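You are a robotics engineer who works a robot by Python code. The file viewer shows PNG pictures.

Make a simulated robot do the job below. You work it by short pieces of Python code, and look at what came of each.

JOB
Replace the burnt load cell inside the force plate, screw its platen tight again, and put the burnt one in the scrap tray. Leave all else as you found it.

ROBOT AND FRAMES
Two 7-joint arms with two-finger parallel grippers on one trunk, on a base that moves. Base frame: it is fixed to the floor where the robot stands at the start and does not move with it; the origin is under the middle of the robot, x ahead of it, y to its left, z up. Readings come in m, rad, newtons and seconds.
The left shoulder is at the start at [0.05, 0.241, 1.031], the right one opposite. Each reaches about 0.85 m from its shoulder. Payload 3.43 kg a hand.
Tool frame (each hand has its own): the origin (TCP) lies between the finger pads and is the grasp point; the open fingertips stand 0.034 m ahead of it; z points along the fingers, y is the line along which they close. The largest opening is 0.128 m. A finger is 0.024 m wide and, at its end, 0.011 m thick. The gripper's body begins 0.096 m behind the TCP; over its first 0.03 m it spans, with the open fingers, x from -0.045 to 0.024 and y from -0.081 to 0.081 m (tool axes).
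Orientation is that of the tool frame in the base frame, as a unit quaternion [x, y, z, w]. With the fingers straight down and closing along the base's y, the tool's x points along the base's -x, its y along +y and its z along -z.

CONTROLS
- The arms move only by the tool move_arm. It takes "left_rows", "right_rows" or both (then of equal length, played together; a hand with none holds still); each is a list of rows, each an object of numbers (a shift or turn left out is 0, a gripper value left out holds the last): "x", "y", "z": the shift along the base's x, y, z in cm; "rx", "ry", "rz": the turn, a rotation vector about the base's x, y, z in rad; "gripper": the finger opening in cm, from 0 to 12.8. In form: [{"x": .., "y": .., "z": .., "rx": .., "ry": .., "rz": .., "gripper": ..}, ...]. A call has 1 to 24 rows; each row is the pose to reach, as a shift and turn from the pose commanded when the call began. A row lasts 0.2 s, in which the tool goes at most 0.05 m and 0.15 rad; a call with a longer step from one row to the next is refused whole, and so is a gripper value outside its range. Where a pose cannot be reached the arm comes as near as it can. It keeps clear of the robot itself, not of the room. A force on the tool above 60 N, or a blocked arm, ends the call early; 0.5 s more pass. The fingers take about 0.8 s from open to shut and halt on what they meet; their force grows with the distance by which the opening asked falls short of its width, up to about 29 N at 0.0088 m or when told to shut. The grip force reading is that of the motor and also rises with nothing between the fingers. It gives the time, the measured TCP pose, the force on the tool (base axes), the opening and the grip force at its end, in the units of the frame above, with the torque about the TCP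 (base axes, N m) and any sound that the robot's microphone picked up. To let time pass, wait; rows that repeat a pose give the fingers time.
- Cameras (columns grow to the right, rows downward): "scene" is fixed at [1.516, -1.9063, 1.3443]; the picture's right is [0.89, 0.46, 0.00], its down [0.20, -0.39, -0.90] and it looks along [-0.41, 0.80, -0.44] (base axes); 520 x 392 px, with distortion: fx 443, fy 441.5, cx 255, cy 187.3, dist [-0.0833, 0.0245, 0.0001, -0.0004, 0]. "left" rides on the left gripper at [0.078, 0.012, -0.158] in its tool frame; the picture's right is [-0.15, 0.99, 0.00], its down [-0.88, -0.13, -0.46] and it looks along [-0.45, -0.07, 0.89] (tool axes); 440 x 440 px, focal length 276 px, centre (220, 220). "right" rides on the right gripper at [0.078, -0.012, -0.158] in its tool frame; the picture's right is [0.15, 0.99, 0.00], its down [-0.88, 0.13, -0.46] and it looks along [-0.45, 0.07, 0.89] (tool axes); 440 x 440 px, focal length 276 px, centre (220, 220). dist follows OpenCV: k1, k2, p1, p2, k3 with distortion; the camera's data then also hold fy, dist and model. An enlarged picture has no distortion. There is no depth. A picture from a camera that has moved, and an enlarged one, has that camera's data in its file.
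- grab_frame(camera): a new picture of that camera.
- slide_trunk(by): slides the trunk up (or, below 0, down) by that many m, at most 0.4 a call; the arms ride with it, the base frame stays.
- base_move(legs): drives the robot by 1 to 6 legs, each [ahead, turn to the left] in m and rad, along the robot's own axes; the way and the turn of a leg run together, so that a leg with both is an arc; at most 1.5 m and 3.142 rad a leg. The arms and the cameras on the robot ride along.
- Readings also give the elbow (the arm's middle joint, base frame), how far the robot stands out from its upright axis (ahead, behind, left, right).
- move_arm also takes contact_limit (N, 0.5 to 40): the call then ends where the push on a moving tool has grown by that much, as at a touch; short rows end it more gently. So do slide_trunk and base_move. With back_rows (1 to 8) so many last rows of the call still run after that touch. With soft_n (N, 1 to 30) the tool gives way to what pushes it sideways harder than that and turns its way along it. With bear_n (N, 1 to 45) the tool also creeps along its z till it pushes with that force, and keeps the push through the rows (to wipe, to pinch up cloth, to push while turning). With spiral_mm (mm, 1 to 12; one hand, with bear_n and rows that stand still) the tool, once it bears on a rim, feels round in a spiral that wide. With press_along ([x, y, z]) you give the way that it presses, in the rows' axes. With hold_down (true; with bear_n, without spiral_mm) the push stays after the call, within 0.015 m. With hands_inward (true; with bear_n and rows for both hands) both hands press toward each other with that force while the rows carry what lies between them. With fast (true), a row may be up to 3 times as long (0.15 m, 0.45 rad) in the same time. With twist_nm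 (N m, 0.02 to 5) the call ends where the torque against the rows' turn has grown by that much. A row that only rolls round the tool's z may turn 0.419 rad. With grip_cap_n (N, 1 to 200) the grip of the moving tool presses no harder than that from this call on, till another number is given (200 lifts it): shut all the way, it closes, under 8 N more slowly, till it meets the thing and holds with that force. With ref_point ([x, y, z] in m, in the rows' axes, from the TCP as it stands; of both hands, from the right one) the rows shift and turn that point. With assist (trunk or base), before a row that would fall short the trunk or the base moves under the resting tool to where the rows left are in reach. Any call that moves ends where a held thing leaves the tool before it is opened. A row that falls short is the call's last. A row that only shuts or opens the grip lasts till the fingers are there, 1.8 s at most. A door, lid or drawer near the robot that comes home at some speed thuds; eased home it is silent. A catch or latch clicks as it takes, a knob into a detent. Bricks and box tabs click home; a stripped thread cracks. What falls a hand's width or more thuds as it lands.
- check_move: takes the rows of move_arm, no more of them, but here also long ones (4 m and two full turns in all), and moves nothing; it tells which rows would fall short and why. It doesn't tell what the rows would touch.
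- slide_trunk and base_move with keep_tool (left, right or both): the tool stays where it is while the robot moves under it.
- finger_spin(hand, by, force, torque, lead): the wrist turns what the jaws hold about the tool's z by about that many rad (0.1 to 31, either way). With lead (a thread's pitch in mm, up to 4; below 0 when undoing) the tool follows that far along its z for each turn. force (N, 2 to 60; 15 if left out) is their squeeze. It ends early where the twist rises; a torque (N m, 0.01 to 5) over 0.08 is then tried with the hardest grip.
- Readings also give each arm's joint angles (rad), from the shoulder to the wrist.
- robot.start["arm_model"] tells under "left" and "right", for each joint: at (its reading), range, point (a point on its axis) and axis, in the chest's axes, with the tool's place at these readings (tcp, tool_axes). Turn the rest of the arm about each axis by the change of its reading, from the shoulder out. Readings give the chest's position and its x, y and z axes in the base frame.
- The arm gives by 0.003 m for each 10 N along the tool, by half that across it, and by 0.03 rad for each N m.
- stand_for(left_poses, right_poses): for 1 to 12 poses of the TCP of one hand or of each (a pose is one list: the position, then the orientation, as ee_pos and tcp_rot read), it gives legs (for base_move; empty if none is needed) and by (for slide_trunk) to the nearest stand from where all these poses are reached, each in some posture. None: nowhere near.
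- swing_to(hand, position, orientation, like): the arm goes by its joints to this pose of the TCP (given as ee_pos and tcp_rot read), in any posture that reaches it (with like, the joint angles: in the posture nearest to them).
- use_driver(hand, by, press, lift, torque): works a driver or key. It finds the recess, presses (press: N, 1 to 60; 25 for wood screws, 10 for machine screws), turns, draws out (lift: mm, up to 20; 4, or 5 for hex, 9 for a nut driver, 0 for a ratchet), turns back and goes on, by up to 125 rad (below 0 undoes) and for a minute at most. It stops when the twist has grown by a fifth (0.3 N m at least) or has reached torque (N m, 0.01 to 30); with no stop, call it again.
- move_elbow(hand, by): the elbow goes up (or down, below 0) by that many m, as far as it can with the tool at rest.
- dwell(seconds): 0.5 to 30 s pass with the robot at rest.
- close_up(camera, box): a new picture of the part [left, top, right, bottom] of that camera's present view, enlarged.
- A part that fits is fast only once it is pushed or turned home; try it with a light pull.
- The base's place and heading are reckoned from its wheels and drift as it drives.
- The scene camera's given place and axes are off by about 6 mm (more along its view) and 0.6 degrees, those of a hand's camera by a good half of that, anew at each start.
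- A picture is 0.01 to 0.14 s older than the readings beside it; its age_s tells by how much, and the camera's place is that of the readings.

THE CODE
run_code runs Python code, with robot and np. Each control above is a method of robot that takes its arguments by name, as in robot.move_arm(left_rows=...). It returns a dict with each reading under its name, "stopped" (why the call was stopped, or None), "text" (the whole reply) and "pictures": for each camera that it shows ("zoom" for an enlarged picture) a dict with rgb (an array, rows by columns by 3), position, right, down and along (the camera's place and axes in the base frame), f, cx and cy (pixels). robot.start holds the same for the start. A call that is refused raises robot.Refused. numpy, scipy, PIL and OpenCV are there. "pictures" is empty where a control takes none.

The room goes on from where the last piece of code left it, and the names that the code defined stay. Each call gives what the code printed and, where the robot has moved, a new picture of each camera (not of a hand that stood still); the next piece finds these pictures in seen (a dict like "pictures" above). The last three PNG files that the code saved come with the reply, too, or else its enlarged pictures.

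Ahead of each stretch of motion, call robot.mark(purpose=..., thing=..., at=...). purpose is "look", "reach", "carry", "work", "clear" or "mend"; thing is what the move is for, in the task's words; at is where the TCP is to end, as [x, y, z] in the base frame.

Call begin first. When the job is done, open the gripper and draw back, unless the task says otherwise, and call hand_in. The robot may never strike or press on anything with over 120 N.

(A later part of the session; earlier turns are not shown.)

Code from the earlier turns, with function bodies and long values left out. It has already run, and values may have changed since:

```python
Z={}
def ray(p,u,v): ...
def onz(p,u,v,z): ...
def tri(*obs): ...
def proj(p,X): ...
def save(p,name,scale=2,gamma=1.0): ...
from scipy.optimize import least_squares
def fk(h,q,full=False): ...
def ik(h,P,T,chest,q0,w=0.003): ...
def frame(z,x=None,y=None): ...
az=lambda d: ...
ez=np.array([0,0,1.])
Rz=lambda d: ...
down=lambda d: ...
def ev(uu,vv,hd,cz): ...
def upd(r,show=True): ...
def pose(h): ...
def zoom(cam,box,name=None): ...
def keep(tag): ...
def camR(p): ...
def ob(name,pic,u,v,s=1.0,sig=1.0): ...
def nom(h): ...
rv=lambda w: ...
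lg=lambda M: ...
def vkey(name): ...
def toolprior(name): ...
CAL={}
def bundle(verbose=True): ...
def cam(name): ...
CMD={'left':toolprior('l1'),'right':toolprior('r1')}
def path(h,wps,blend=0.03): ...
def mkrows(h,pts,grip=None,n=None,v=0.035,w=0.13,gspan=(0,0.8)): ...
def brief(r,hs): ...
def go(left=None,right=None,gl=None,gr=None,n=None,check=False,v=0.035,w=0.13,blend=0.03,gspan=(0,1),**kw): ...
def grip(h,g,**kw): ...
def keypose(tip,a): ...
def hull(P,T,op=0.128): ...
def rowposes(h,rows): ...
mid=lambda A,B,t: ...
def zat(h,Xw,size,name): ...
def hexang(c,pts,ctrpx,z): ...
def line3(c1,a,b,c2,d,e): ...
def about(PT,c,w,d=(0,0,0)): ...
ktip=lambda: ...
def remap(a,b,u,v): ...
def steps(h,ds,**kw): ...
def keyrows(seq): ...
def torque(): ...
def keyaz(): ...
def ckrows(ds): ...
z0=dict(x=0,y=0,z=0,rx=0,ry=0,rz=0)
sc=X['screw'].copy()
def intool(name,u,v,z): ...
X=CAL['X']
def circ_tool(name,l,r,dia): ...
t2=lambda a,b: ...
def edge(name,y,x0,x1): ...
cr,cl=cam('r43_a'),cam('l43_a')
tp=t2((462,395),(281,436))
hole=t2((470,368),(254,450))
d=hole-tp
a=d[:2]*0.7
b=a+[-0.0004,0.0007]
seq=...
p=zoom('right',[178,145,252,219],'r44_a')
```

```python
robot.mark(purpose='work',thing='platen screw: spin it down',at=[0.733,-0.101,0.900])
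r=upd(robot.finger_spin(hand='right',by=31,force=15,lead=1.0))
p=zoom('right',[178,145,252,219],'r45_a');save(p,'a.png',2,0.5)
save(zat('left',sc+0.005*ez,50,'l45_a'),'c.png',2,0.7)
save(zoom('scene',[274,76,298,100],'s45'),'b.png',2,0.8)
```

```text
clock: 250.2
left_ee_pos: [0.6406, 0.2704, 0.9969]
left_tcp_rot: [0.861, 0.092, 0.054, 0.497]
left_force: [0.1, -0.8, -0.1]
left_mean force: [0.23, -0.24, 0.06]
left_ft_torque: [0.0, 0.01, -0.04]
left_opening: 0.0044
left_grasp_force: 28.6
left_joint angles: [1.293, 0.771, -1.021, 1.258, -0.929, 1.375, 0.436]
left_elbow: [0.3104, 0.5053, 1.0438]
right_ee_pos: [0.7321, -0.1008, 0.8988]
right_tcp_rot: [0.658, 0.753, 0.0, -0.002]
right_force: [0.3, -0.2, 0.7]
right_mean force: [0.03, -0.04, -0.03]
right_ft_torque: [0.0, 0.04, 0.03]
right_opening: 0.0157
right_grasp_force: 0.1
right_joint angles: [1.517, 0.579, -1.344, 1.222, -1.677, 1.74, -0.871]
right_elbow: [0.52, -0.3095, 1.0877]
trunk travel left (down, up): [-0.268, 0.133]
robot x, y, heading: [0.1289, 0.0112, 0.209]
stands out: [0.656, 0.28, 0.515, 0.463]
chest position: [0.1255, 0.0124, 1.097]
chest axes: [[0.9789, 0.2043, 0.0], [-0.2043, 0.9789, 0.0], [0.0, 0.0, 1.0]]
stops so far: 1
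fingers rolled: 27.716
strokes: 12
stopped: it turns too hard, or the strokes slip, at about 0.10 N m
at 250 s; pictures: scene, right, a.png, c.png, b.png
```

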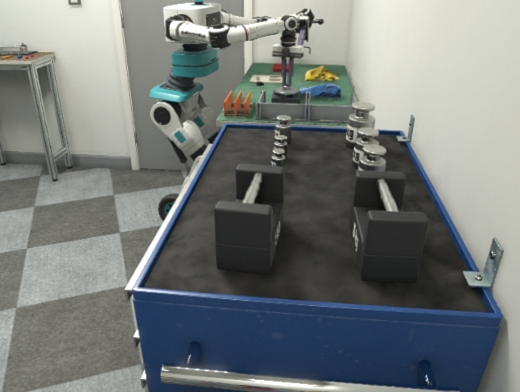

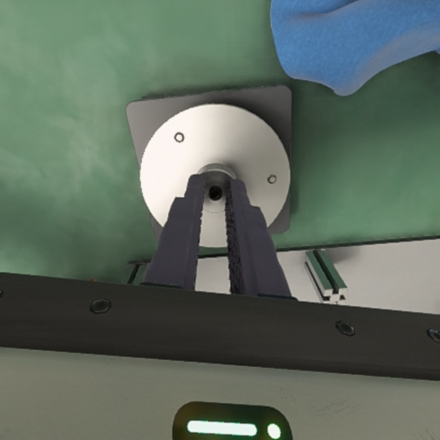

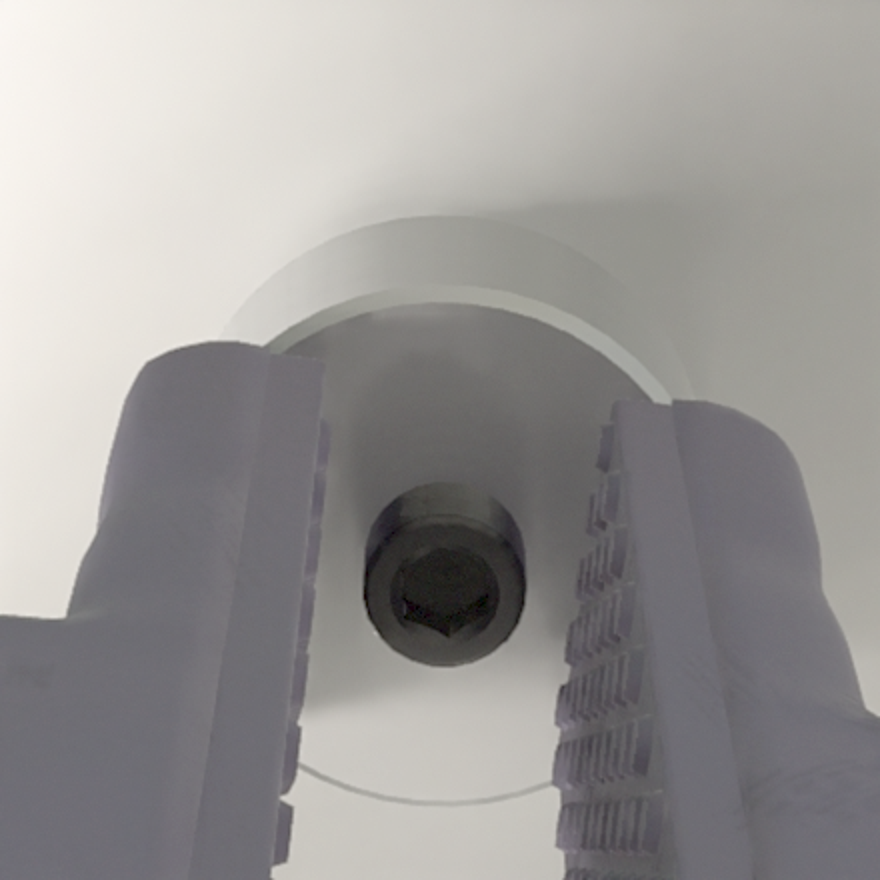

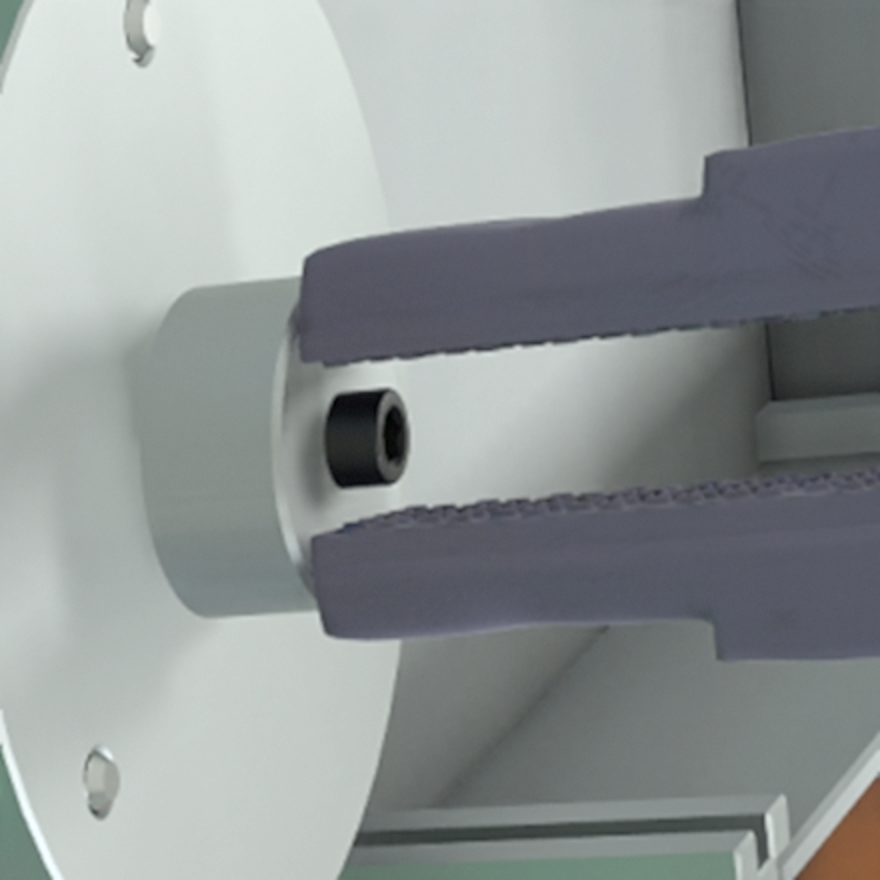

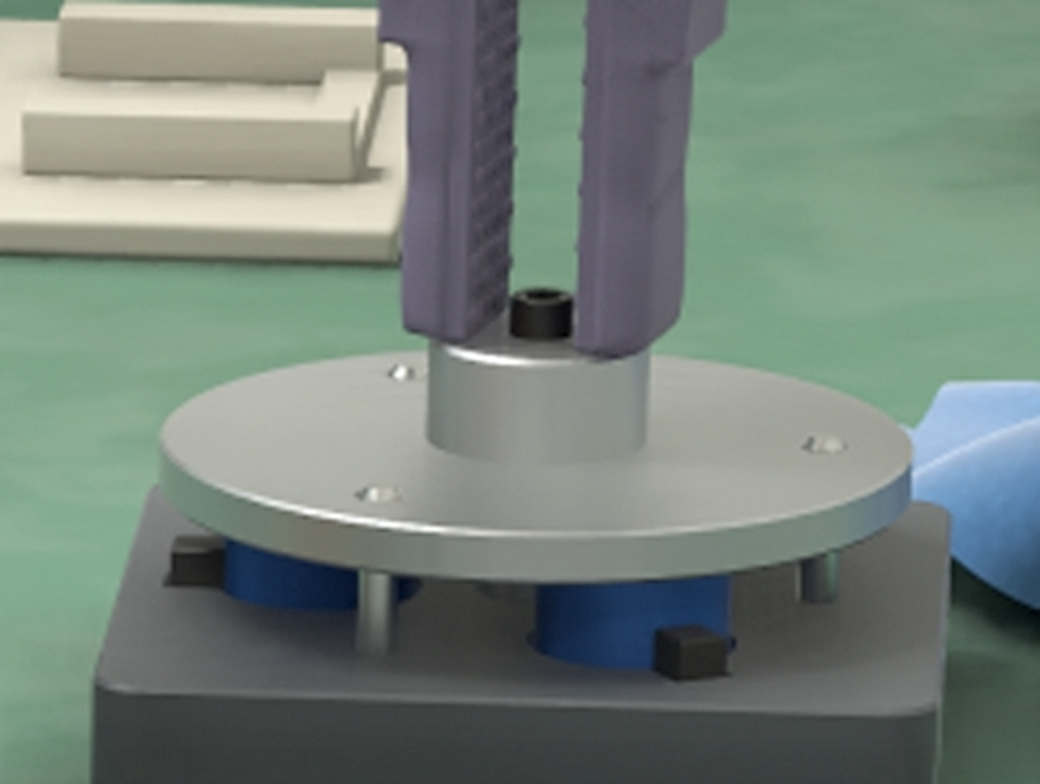

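```python
cr,cl=cam('r45_a'),cam('l45_a')
print('head',t2((444,591),(393,436)),CAL['X']['screw'])
def avgzoom(h,box,name,n=4):
    ps=[zoom(h,box,name) for i in range(n)];Z[name]['rgb']=np.mean([p['rgb'] for p in ps],0);return Z[name]
p=avgzoom('right',[205,184,227,206],'r45_b');a=p['rgb'];save(np.clip(a*5,0,255),'a.png',2,0.7)
print(hexang(cr,[(405,617),(447,637),(487,612)],(444.5,590),0.871))
p=zoom('left',[150,70,290,230],'l45_k');save(np.hstack([Z['l4_a']['rgb'],p['rgb']]),'b.png',1.5,0.7)
```

```text
head [ 0.7327 -0.1006  0.8706] [ 0.7326 -0.101   0.8709]
[(51.5, 2.91), (47.9, 3.0), (46.2, 2.87)]
at 250 s; pictures: a.png, b.png
```

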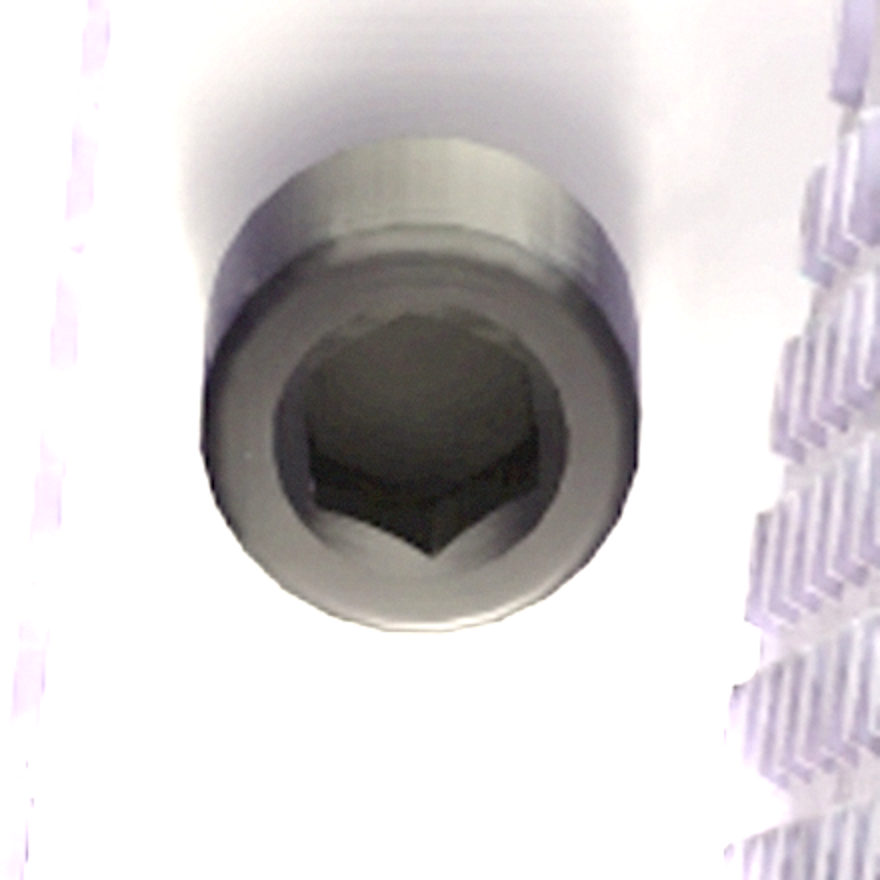

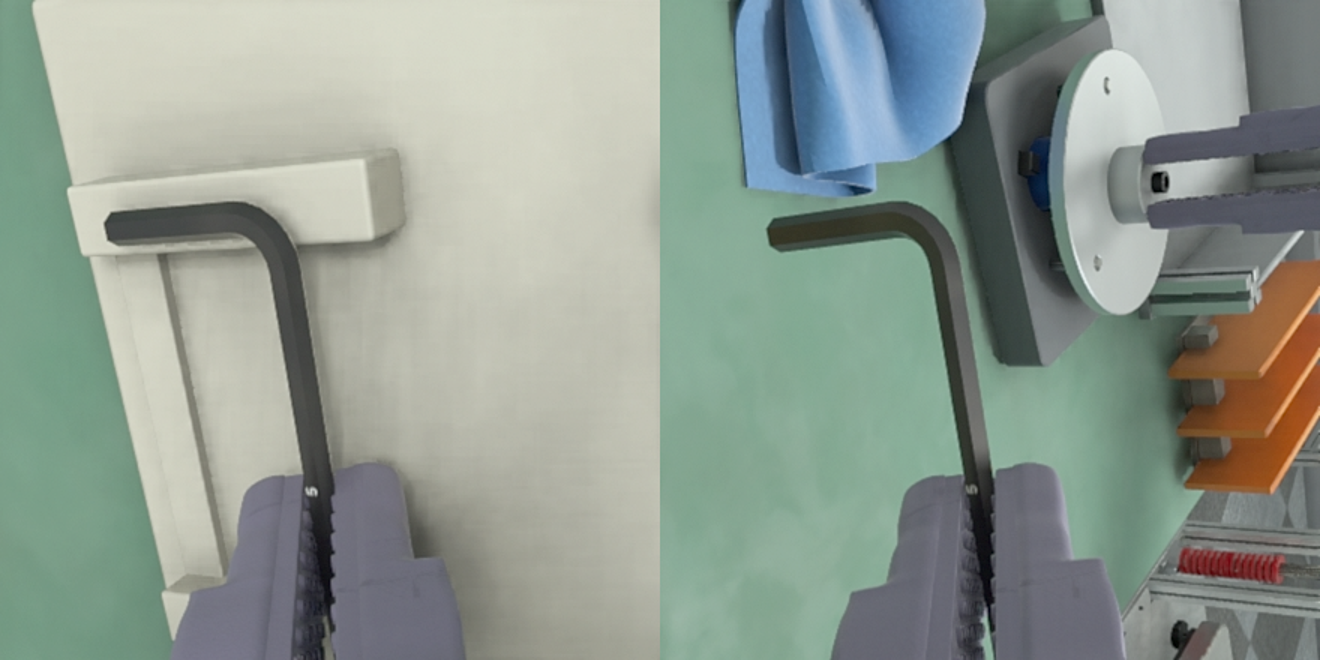

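```python
c=cam('r45_b');print(hexang(c,[(316,503),(432,558),(539,485),(527,366),(412,314),(308,380)],(422,435),0.871))
def boxof(name):
    p=Z[name];s=276.2/p['f'];return [220-p['cx']*s,220-p['cy']*s,220+(440-p['cx'])*s,220+(440-p['cy'])*s]
p=zoom('left',[156,110,246,200],'l45_k2');save(p,'a.png',2,0.6)
Z['s_k']=zoom('scene',[292,38,316,56]);save(Z['s_k'],'b.png',2,0.8)
```

```text
[(49.8, 2.84), (49.4, 2.92), (50.6, 2.83), (50.4, 2.81), (49.5, 2.84), (47.9, 2.8)]
at 250 s; pictures: a.png, b.png
```

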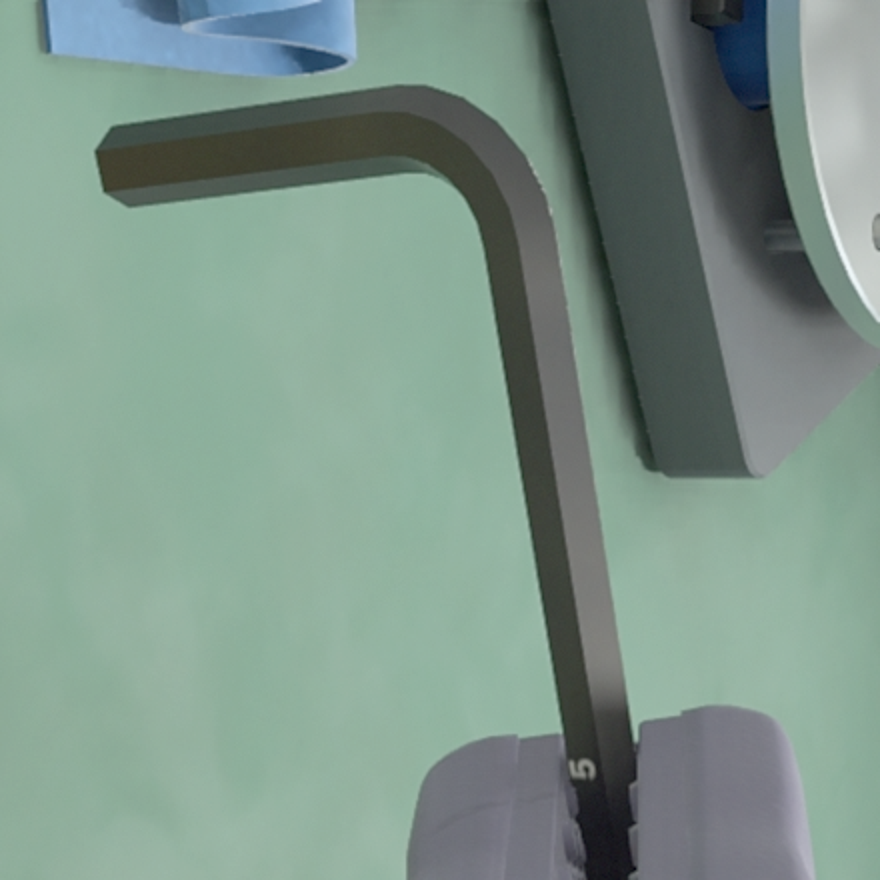

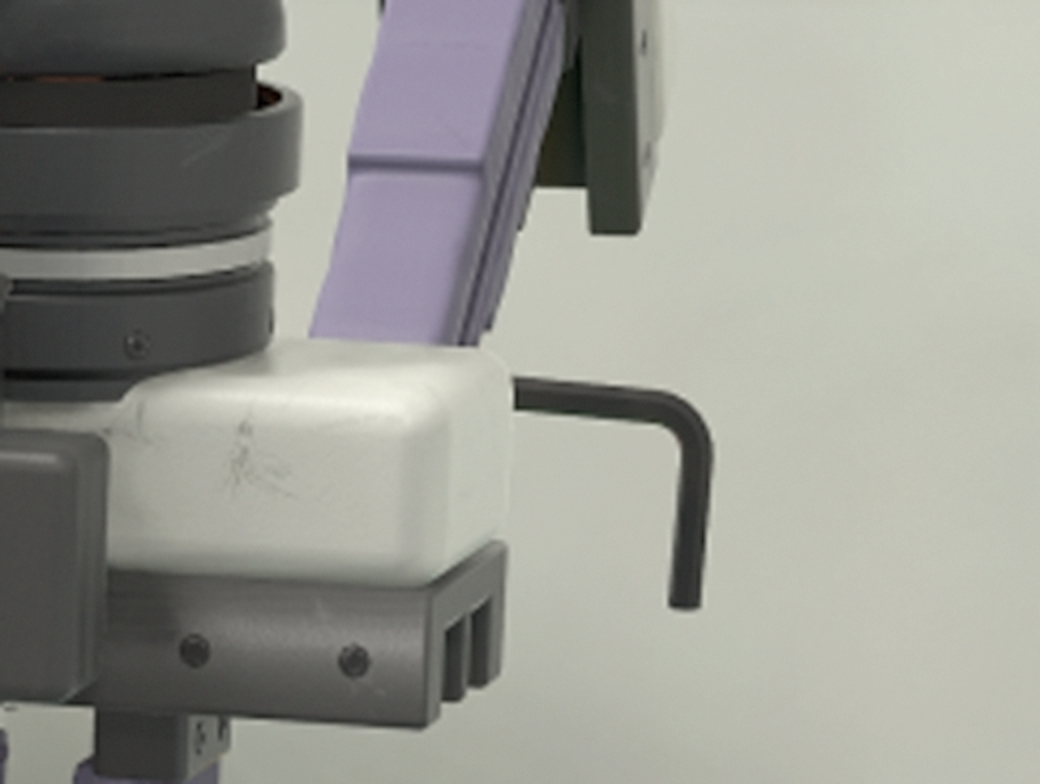

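```python
KT0,KS0,KL0=np.array([0.0567,-0.0283,0.0425]),np.array([0,-0.866,0.5]),np.array([-1.,0,0]);KN0=np.cross(KS0,KL0);KC0=KT0-0.0327*KS0
pts=np.array([KT0-0.0028*KL0,KT0-0.0014*KL0+0.00243*KN0,KT0+0.0014*KL0+0.00243*KN0,KT0+0.0028*KL0,KC0+0.0449*KL0+0.0025*KN0,KC0+0.009*KS0-0.0028*KL0])
def pxt(name,Xt):
    p=Z[name];c,Rm,fs=CAL['M'][name[0]];d=(np.atleast_2d(Xt)-c)@Rm;return 2*(np.array([p['cx'],p['cy']])+p['f']*fs*d[:,:2]/d[:,2:])
old=np.array([remap('l5_a','l45_k2',*a) for a in [(428,408),(407,441),(417,491),(449,506)]]+[remap('l4_a','l45_k2',415,656),remap('l5_a','l45_k2',780,376)])
bias=old-pxt('l45_k2',pts);print(bias)
def fitkey(new):
    G=np.array([0,0,0.026])
    def tf(x,p): return G+(p-G)@rv(x[3:]).T+x[:3]
    w=np.ones((6,2));w[5,0]=0.2
    s=least_squares(lambda x:np.r_[((pxt('l45_k2',tf(x,pts))+bias-new)*w).ravel(),x/[0.002,0.0001,0.003,0.02,0.3,0.003]],np.zeros(6))
    print(s.x,np.sqrt(np.diag(np.linalg.inv(s.jac.T@s.jac))),s.fun[:12]);Rk=rv(s.x[3:])
    return tf(s.x,KT0),Rk@KS0,Rk@KL0
KT,KS,KL=fitkey(np.array([(114,127),(96,151),(104,192),(129,207),(582,769),(402,85)]));print(KT,KS,KL)
P,T=cam('l45_k2')['tool'];q=2*proj(Z['s_k'],[P+T@KT,P+T@(KT-0.024*KS),P+T@(KT-0.0327*KS+0.009*KL),P+T@(KT-0.0327*KS+0.03*KL)])
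print(q,np.degrees(np.arctan2(*(q[1]-q[0])*[1,-1])),np.degrees(np.arctan2(*(q[2]-q[3])[::-1])),'seen',np.degrees(np.arctan2(697-684,605-455)),np.degrees(np.arctan2(404-392,650-515)))
```

```text
[[ 0.5036  1.4143]
 [ 0.5238  1.172 ]
 [-0.6719  1.3947]
 [-0.6083  0.8803]
 [-1.5931  0.4334]
 [19.9868 -0.1211]]
[ 0.0001  0.     -0.0005  0.0252 -0.0877 -0.0003] [0.0001 0.0001 0.0005 0.0067 0.0071 0.0025] [-0.4395  0.1731  0.4828  0.2459 -0.108  -0.1749  0.2712 -0.3785 -0.2823  0.1265 -0.5256  0.0259]
[ 0.0552 -0.0288  0.0462] [-0.0431 -0.8783  0.4761] [-0.9962  0.0014 -0.0876]
[[639.5194 772.6745]
 [652.0723 631.978 ]
 [606.0231 575.4531]
 [488.3253 563.4378]] 5.098376917831612 5.828923191052613 seen 4.953257477842062 5.07960786001457
at 250 s; pictures: none, as the robot has not moved
```

```python
CMD['right']=toolprior('r45_a');sc=CAL['X']['screw'].copy()
P1,T1=keypose(sc+0.008*ez,-40.4)
robot.mark(purpose='carry',thing='hex key to the platen screw',at=P1.tolist())
P0,T0=CMD['right'];pr=path('right',[(P0+0.05*ez,T0),([0.68,-0.275,0.98],down(5))],0.025)
pl=path('left',[(P1+[-0.004,0.02,0.03],mid(CMD['left'][1],T1,0.97)),(P1,T1)],0.03)
rr=mkrows('right',pr,n=16);rr=rr+[rr[-1]]*8
rl=[dict(z0)]*7+mkrows('left',pl,n=16);rl=rl+[rl[-1]];rl[-2]={k:(rl[-3][k]*0.25+rl[-1][k]*0.75) for k in rl[-1]}
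print([round(float(np.linalg.norm(hull(*a,0.005)[:,None]-hull(*b,0.02)[None],axis=2).min()),3) for a,b in zip(rowposes('left',rl),rowposes('right',rr))])
c=robot.check_move(left_rows=rl,right_rows=rr)['text'];print(c)
if 'every row' in c:
    r=upd(robot.move_arm(left_rows=rl,right_rows=rr),False);CMD['left']=pl[-1];CMD['right']=pr[-1];brief(r,['left','right'])
    save(zat('left',sc+0.012*ez,64,'l46_a'),'a.png',2,0.5)
    save(zat('right',sc+0.016*ez,50,'r46_a'),'b.png',2,0.5)
```

```text
[0.243, 0.247, 0.264, 0.275, 0.285, 0.298, 0.313, 0.326, 0.332, 0.327, 0.306, 0.289, 0.274, 0.26, 0.242, 0.218, 0.193, 0.169, 0.134, 0.1, 0.079, 0.075, 0.074, 0.074]
every row is in reach
left pos [0.6768, -0.132, 0.9261] cmd [ 0.6772 -0.1314  0.9238] drot [0.0003 0.0009 0.0076] F [0.0, 0.4, 0.6] M [0.0, 0.02, 0.04] open 0.0044 gf 28.8 
  q [1.248, -0.096, -1.428, 1.503, -2.721, 0.965, 2.48]
right pos [0.6788, -0.2739, 0.9804] cmd [ 0.68  -0.275  0.98 ] drot [0.002  0.0001 0.0028] F [0.1, 0.3, -0.1] M [-0.01, 0.01, 0.05] open 0.0157 gf 0.0 
  q [1.665, 1.052, -1.325, 1.494, -1.546, 1.901, -2.574]
['clock: 255.3', "left joints allow a turn about the tool's z of: [2.443, -0.873]", "right joints allow a turn about the tool's z of: [5.585, -0.349]", 'robot x, y, heading: [0.1289, 0.0112, 0.209]', 'chest position: [0.1256, 0.0124, 1.0975]', 'stops so far: 1']
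at 255 s; pictures: scene, right, left, a.png, b.png
```

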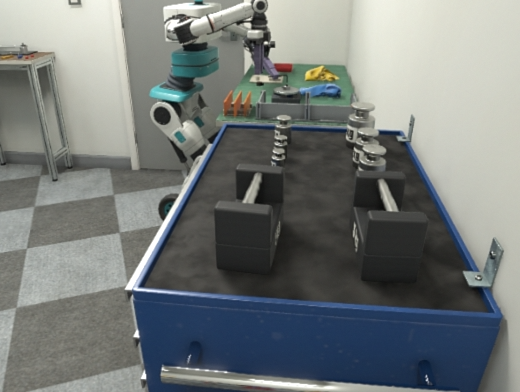

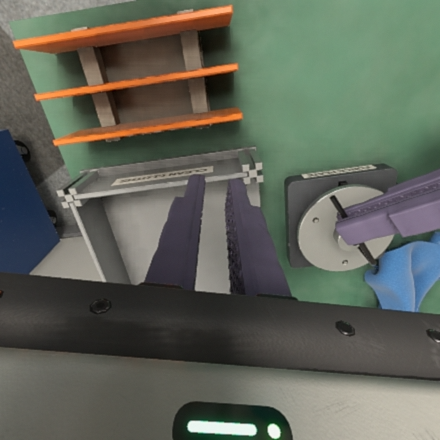

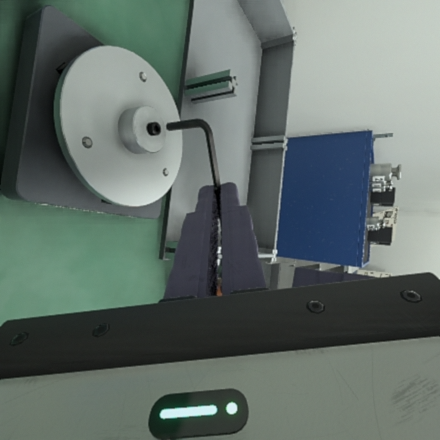

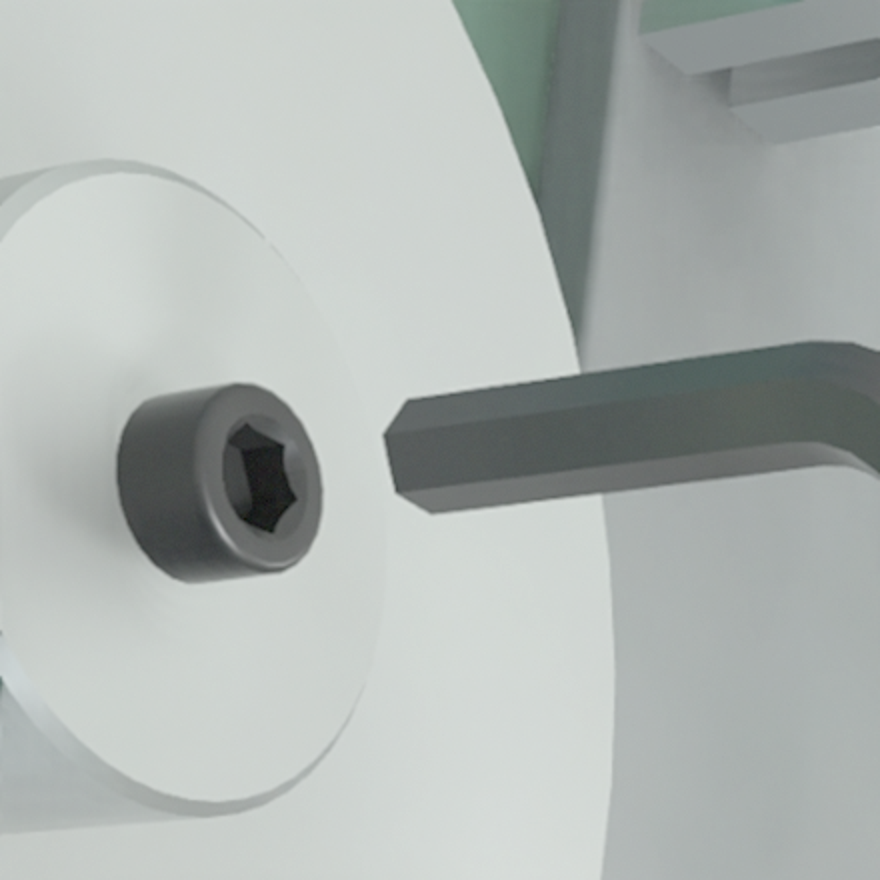

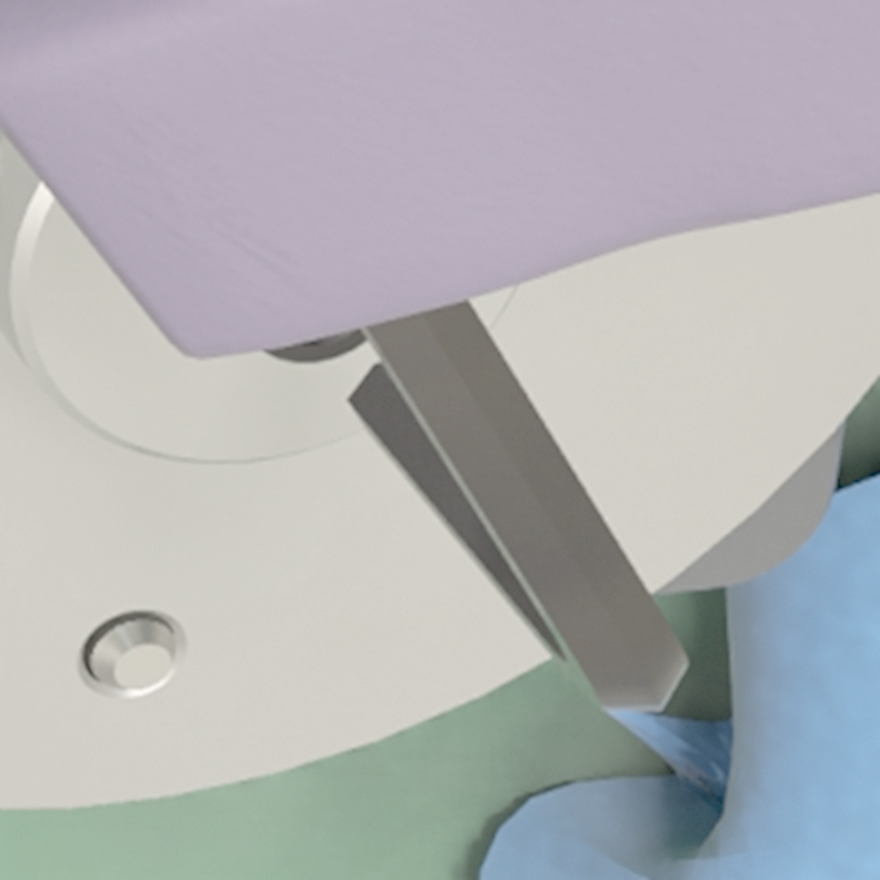

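```python
cl,cr=cam('l46_a'),cam('r46_a');P,T=cl['tool']
print('pinB check',onz(cr,133/2,653/2,0.8492)-X['pinB'])
rim=[sc+0.0047*az(a)-0.0003*ez for a in range(0,360,5)];q=2*proj(cr,rim);print('rim low',q[q[:,1].argmax()],'ctr',2*proj(cr,sc))
tk=P+T@KT;print('model tip',tk,2*proj(cl,tk),'right verts',2*proj(cr,[tk,tk+0.0028*az(-70),tk+0.0028*az(-130)]))
s_=onz(cl,261/2,478/2,0.8708);print('socket from left',s_,'tip-socket',tk-s_)
print('socket',hexang(cl,[(246,423),(285,447),(297,500),(272,534)],(259,478.5),sc[2]),'key',hexang(cl,[(408,400),(384,435),(396,491),(433,513)],(420.5,456.5),tk[2]))
Z['s46']=zoom('scene',[278,76,294,92]);save(Z['s46'],'b.png',2,0.7)
```

```text
pinB check [-0.0003 -0.0003  0.    ]
rim low [298.8798 360.1366] ctr [321.0622 300.2585]
model tip [ 0.7321 -0.1015  0.8814] [421.0521 457.4296] right verts [[392.6904 382.4824]
 [346.7029 387.5097]
 [373.8063 352.0038]]
socket from left [ 0.7318 -0.101   0.8708] tip-socket [ 0.0004 -0.0005  0.0106]
socket [(50.8, 2.82), (47.0, 2.86), (50.7, 2.94), (50.8, 2.85)] key [(51.0, 2.8), (51.3, 2.83), (49.4, 2.85), (51.0, 2.83)]
at 255 s; pictures: b.png
```

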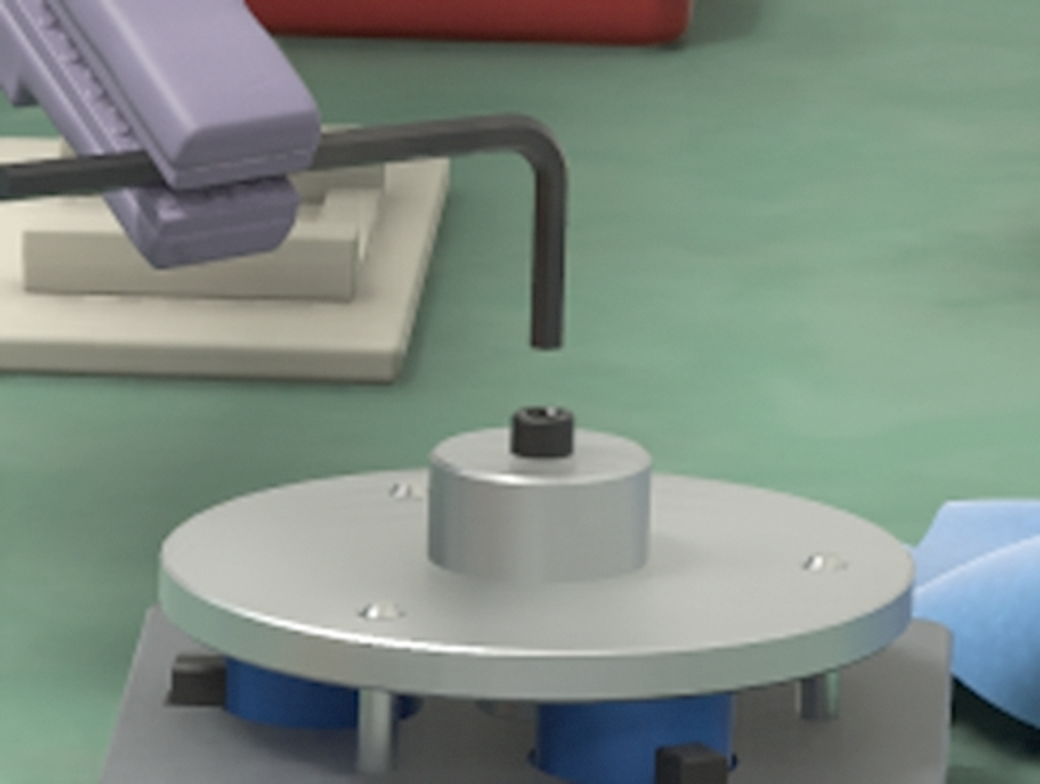

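```python
tp=t2((394,396),(420.5,456.5));s2_=t2((324,300),(261,478));print(tp-s2_)
tg=about(CMD['left'],ktip(),[0,0,np.radians(-0.7)],[-0.0005,0.0004,-0.0088])
robot.mark(purpose='work',thing='platen screw: set the key in and tighten it',at=(tg[0]-0.005*ez).tolist())
go(left=[tg],n=4)
save(zat('left',sc+0.008*ez,50,'l47_a'),'a.png',2,0.5)
save(zat('right',sc+0.016*ez,50,'r47_a'),'c.png',2,0.5)
Z['s47']=zoom('scene',[278,76,294,92]);save(Z['s47']['rgb'][150:270,200:340],'b.png',6,0.6)
```

```text
[ 0.0004 -0.0004  0.0107]
left pos [0.6761, -0.1313, 0.9174] cmd [ 0.6763 -0.1303  0.915 ] drot [0.0006 0.0015 0.0114] F [-0.3, 0.1, -0.3] M [0.03, 0.01, 0.04] open 0.0044 gf 29.2 
  q [1.229, -0.087, -1.435, 1.503, -2.733, 0.946, 2.475]
['clock: 256.4', "left joints allow a turn about the tool's z of: [2.443, -0.873]", 'robot x, y, heading: [0.1289, 0.0112, 0.209]', 'chest position: [0.1255, 0.0124, 1.0975]', 'stops so far: 1']
at 256 s; pictures: scene, left, a.png, c.png, b.png
```

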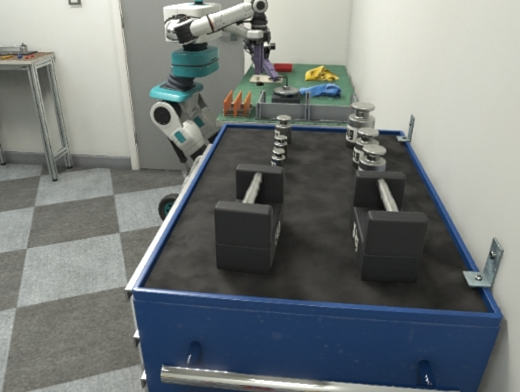

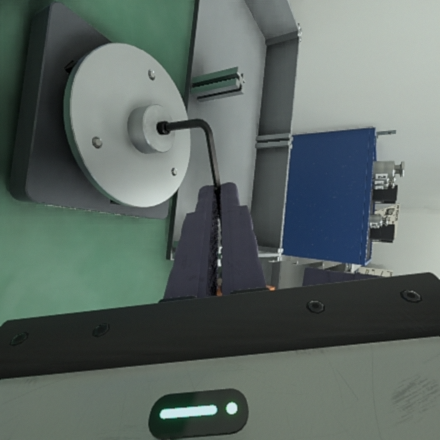

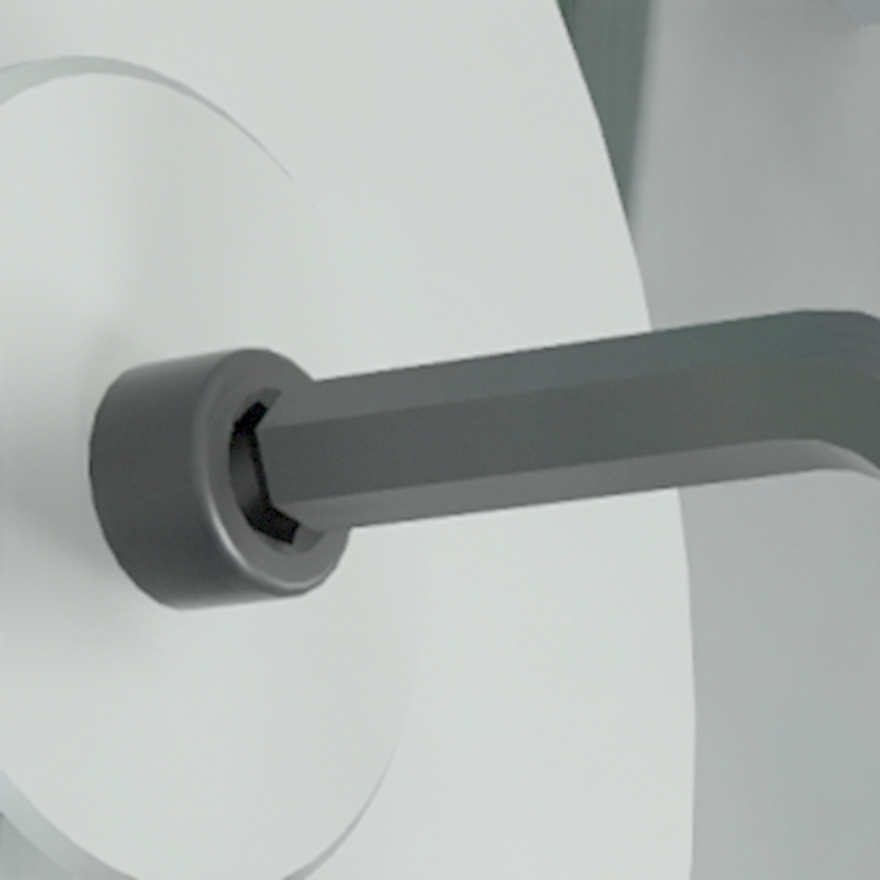

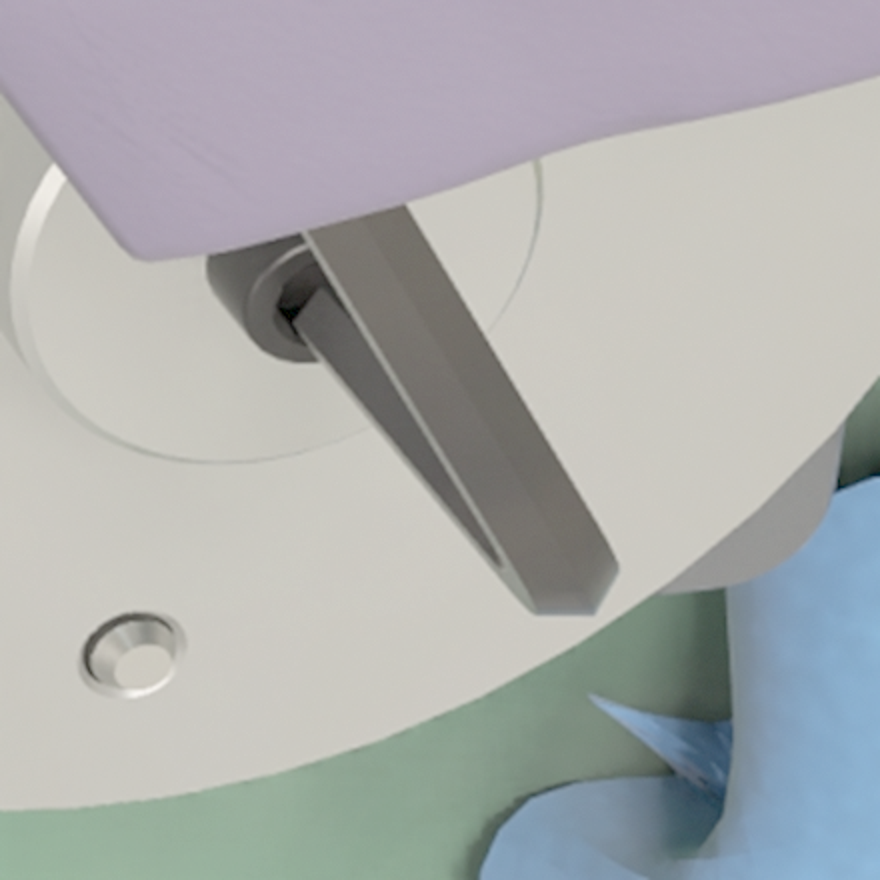

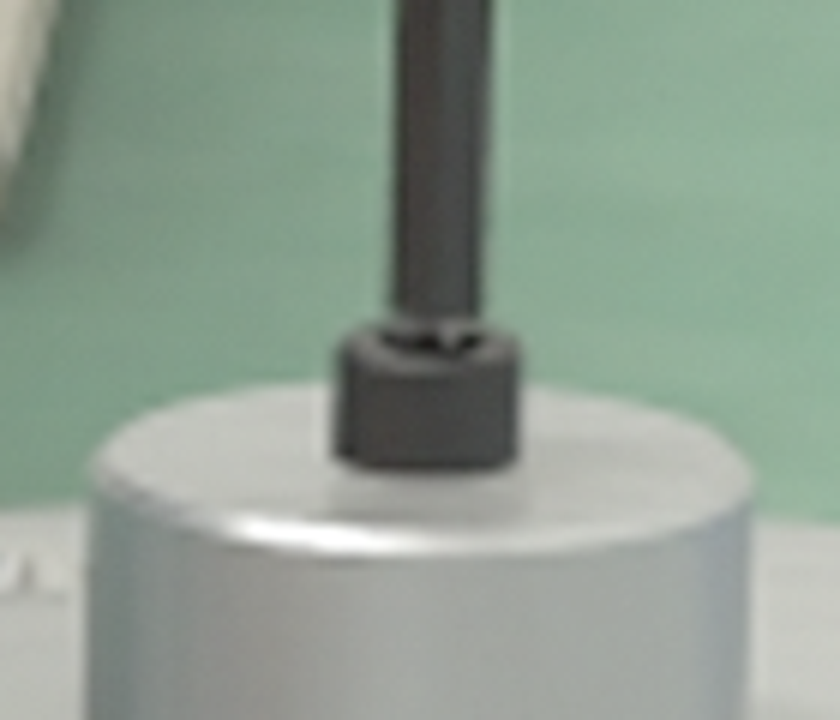

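```python
cl,cr=cam('l47_a'),cam('r47_a')
d=t2((324,301),(276,472))-t2((339,317),(302,459));print(d)
seq=[(0,0),(0,-0.0008),(0,-0.0016),(0,-0.0023),(0.7,-0.0029),(1.2,-0.0035),(0.3,-0.0041),(-0.8,-0.0047),(-1.5,-0.0053),(-1.5,-0.0058),(-1.5,-0.0058)]
steps('left',keyrows([(a,z,d[0],d[1]) for a,z in seq]),contact_limit=7)
print('torque',torque(),'az',keyaz())
save(zoom('left',boxof('l47_a'),'l48_a'),'a.png',2,0.5)
save(zoom('right',boxof('r47_a'),'r48_a'),'c.png',2,0.5)
```

```text
[-0.0002 -0.0003 -0.0016]
left pos [0.6768, -0.1285, 0.9124] cmd [ 0.6754 -0.1292  0.9092] drot [-0.0035 -0.0031  0.0102] F [-1.5, -1.1, 3.2] M [0.07, -0.05, 0.01] open 0.0044 gf 28.9 
  q [1.218, -0.066, -1.44, 1.508, -2.724, 0.906, 2.45]
['clock: 258.8', "left joints allow a turn about the tool's z of: [2.443, -1.047]", 'robot x, y, heading: [0.1289, 0.0112, 0.209]', 'chest position: [0.1267, 0.0134, 1.0974]', 'stops so far: 1']
torque [0.0274 0.0632 0.0289] az -42.01693939892823
at 259 s; pictures: scene, left, a.png, c.png
```

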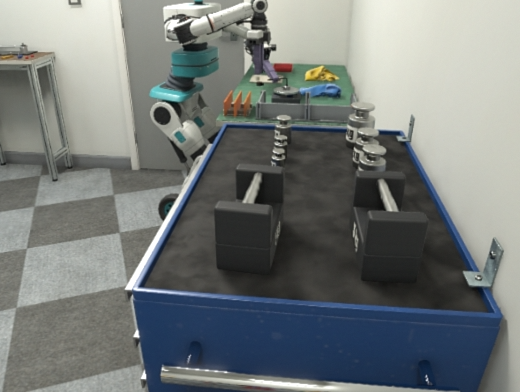

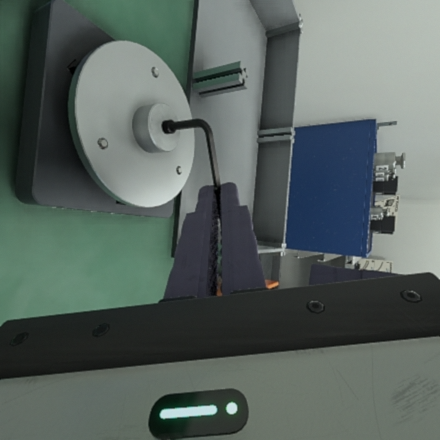

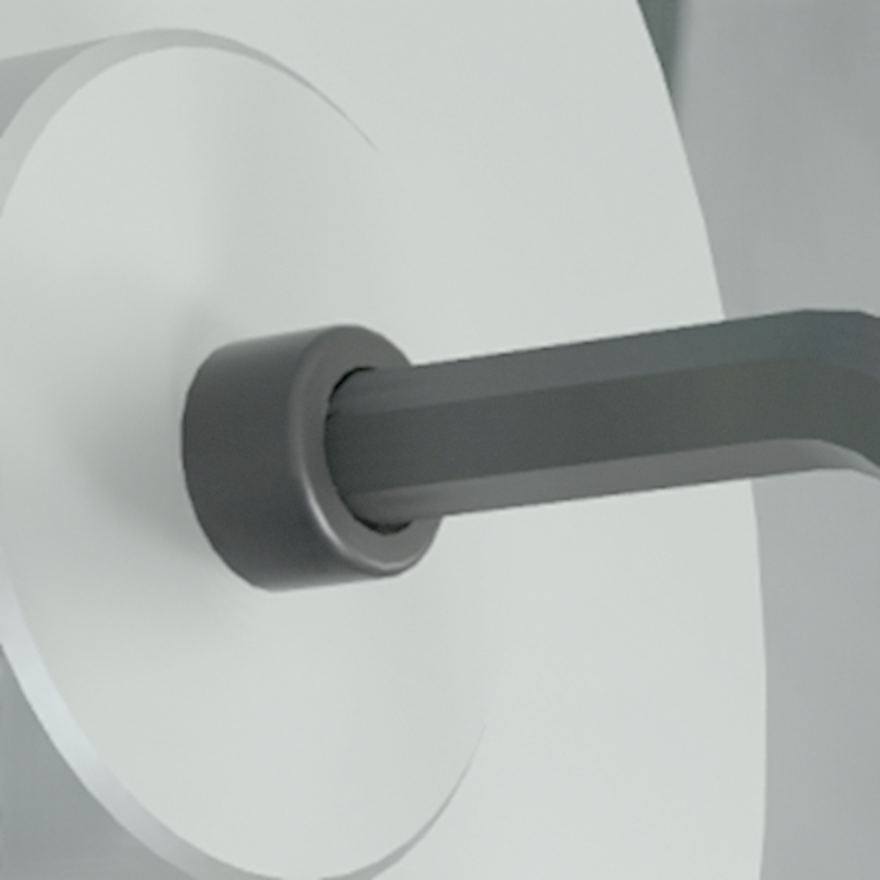

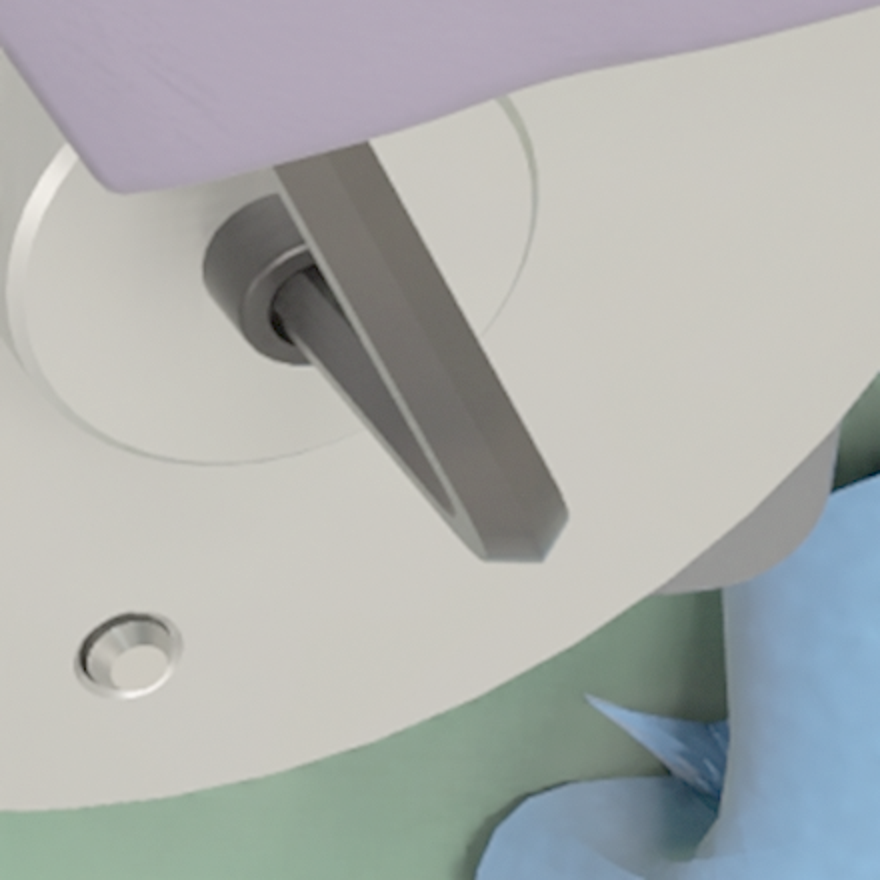

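```python
def turnkey(angs,tw):
    P,T=pose('left');rp=T@KT
    r=upd(robot.move_arm(left_rows=[{'rz':float(np.radians(a))} for a in angs],ref_point=rp.tolist(),twist_nm=tw),False)
    CMD['left']=pose('left');brief(r,['left']);print('torque',torque(),'az',keyaz());return r
turnkey([-0.7,-1.7,-2.7,-3.7,-4.7,-5.7,-6.7,-7.7,-8.7,-9.7,-10.7,-11.7],0.3)
save(zoom('left',[156,110,246,200],'l49_a'),'a.png',2,0.5)
save(zat('right',sc+0.005*ez,130,'r49_a'),'c.png',2,0.6)
```

```text
left pos [0.6714, -0.1174, 0.9116] cmd [ 0.6714 -0.1174  0.9116] drot [0. 0. 0.] F [0.6, -2.0, 2.1] M [-0.05, 0.01, -0.04] open 0.0044 gf 29.3 
  q [1.295, 0.047, -1.489, 1.52, -2.449, 0.668, 2.211]
['clock: 261.5', "left joints allow a turn about the tool's z of: [6.283, -1.571]", 'robot x, y, heading: [0.1289, 0.0112, 0.209]', 'chest position: [0.1256, 0.0133, 1.0952]', 'stops so far: 1']
torque [0.0046 0.1653 0.0923] az -53.88063239240208
at 261 s; pictures: scene, left, a.png, c.png
```

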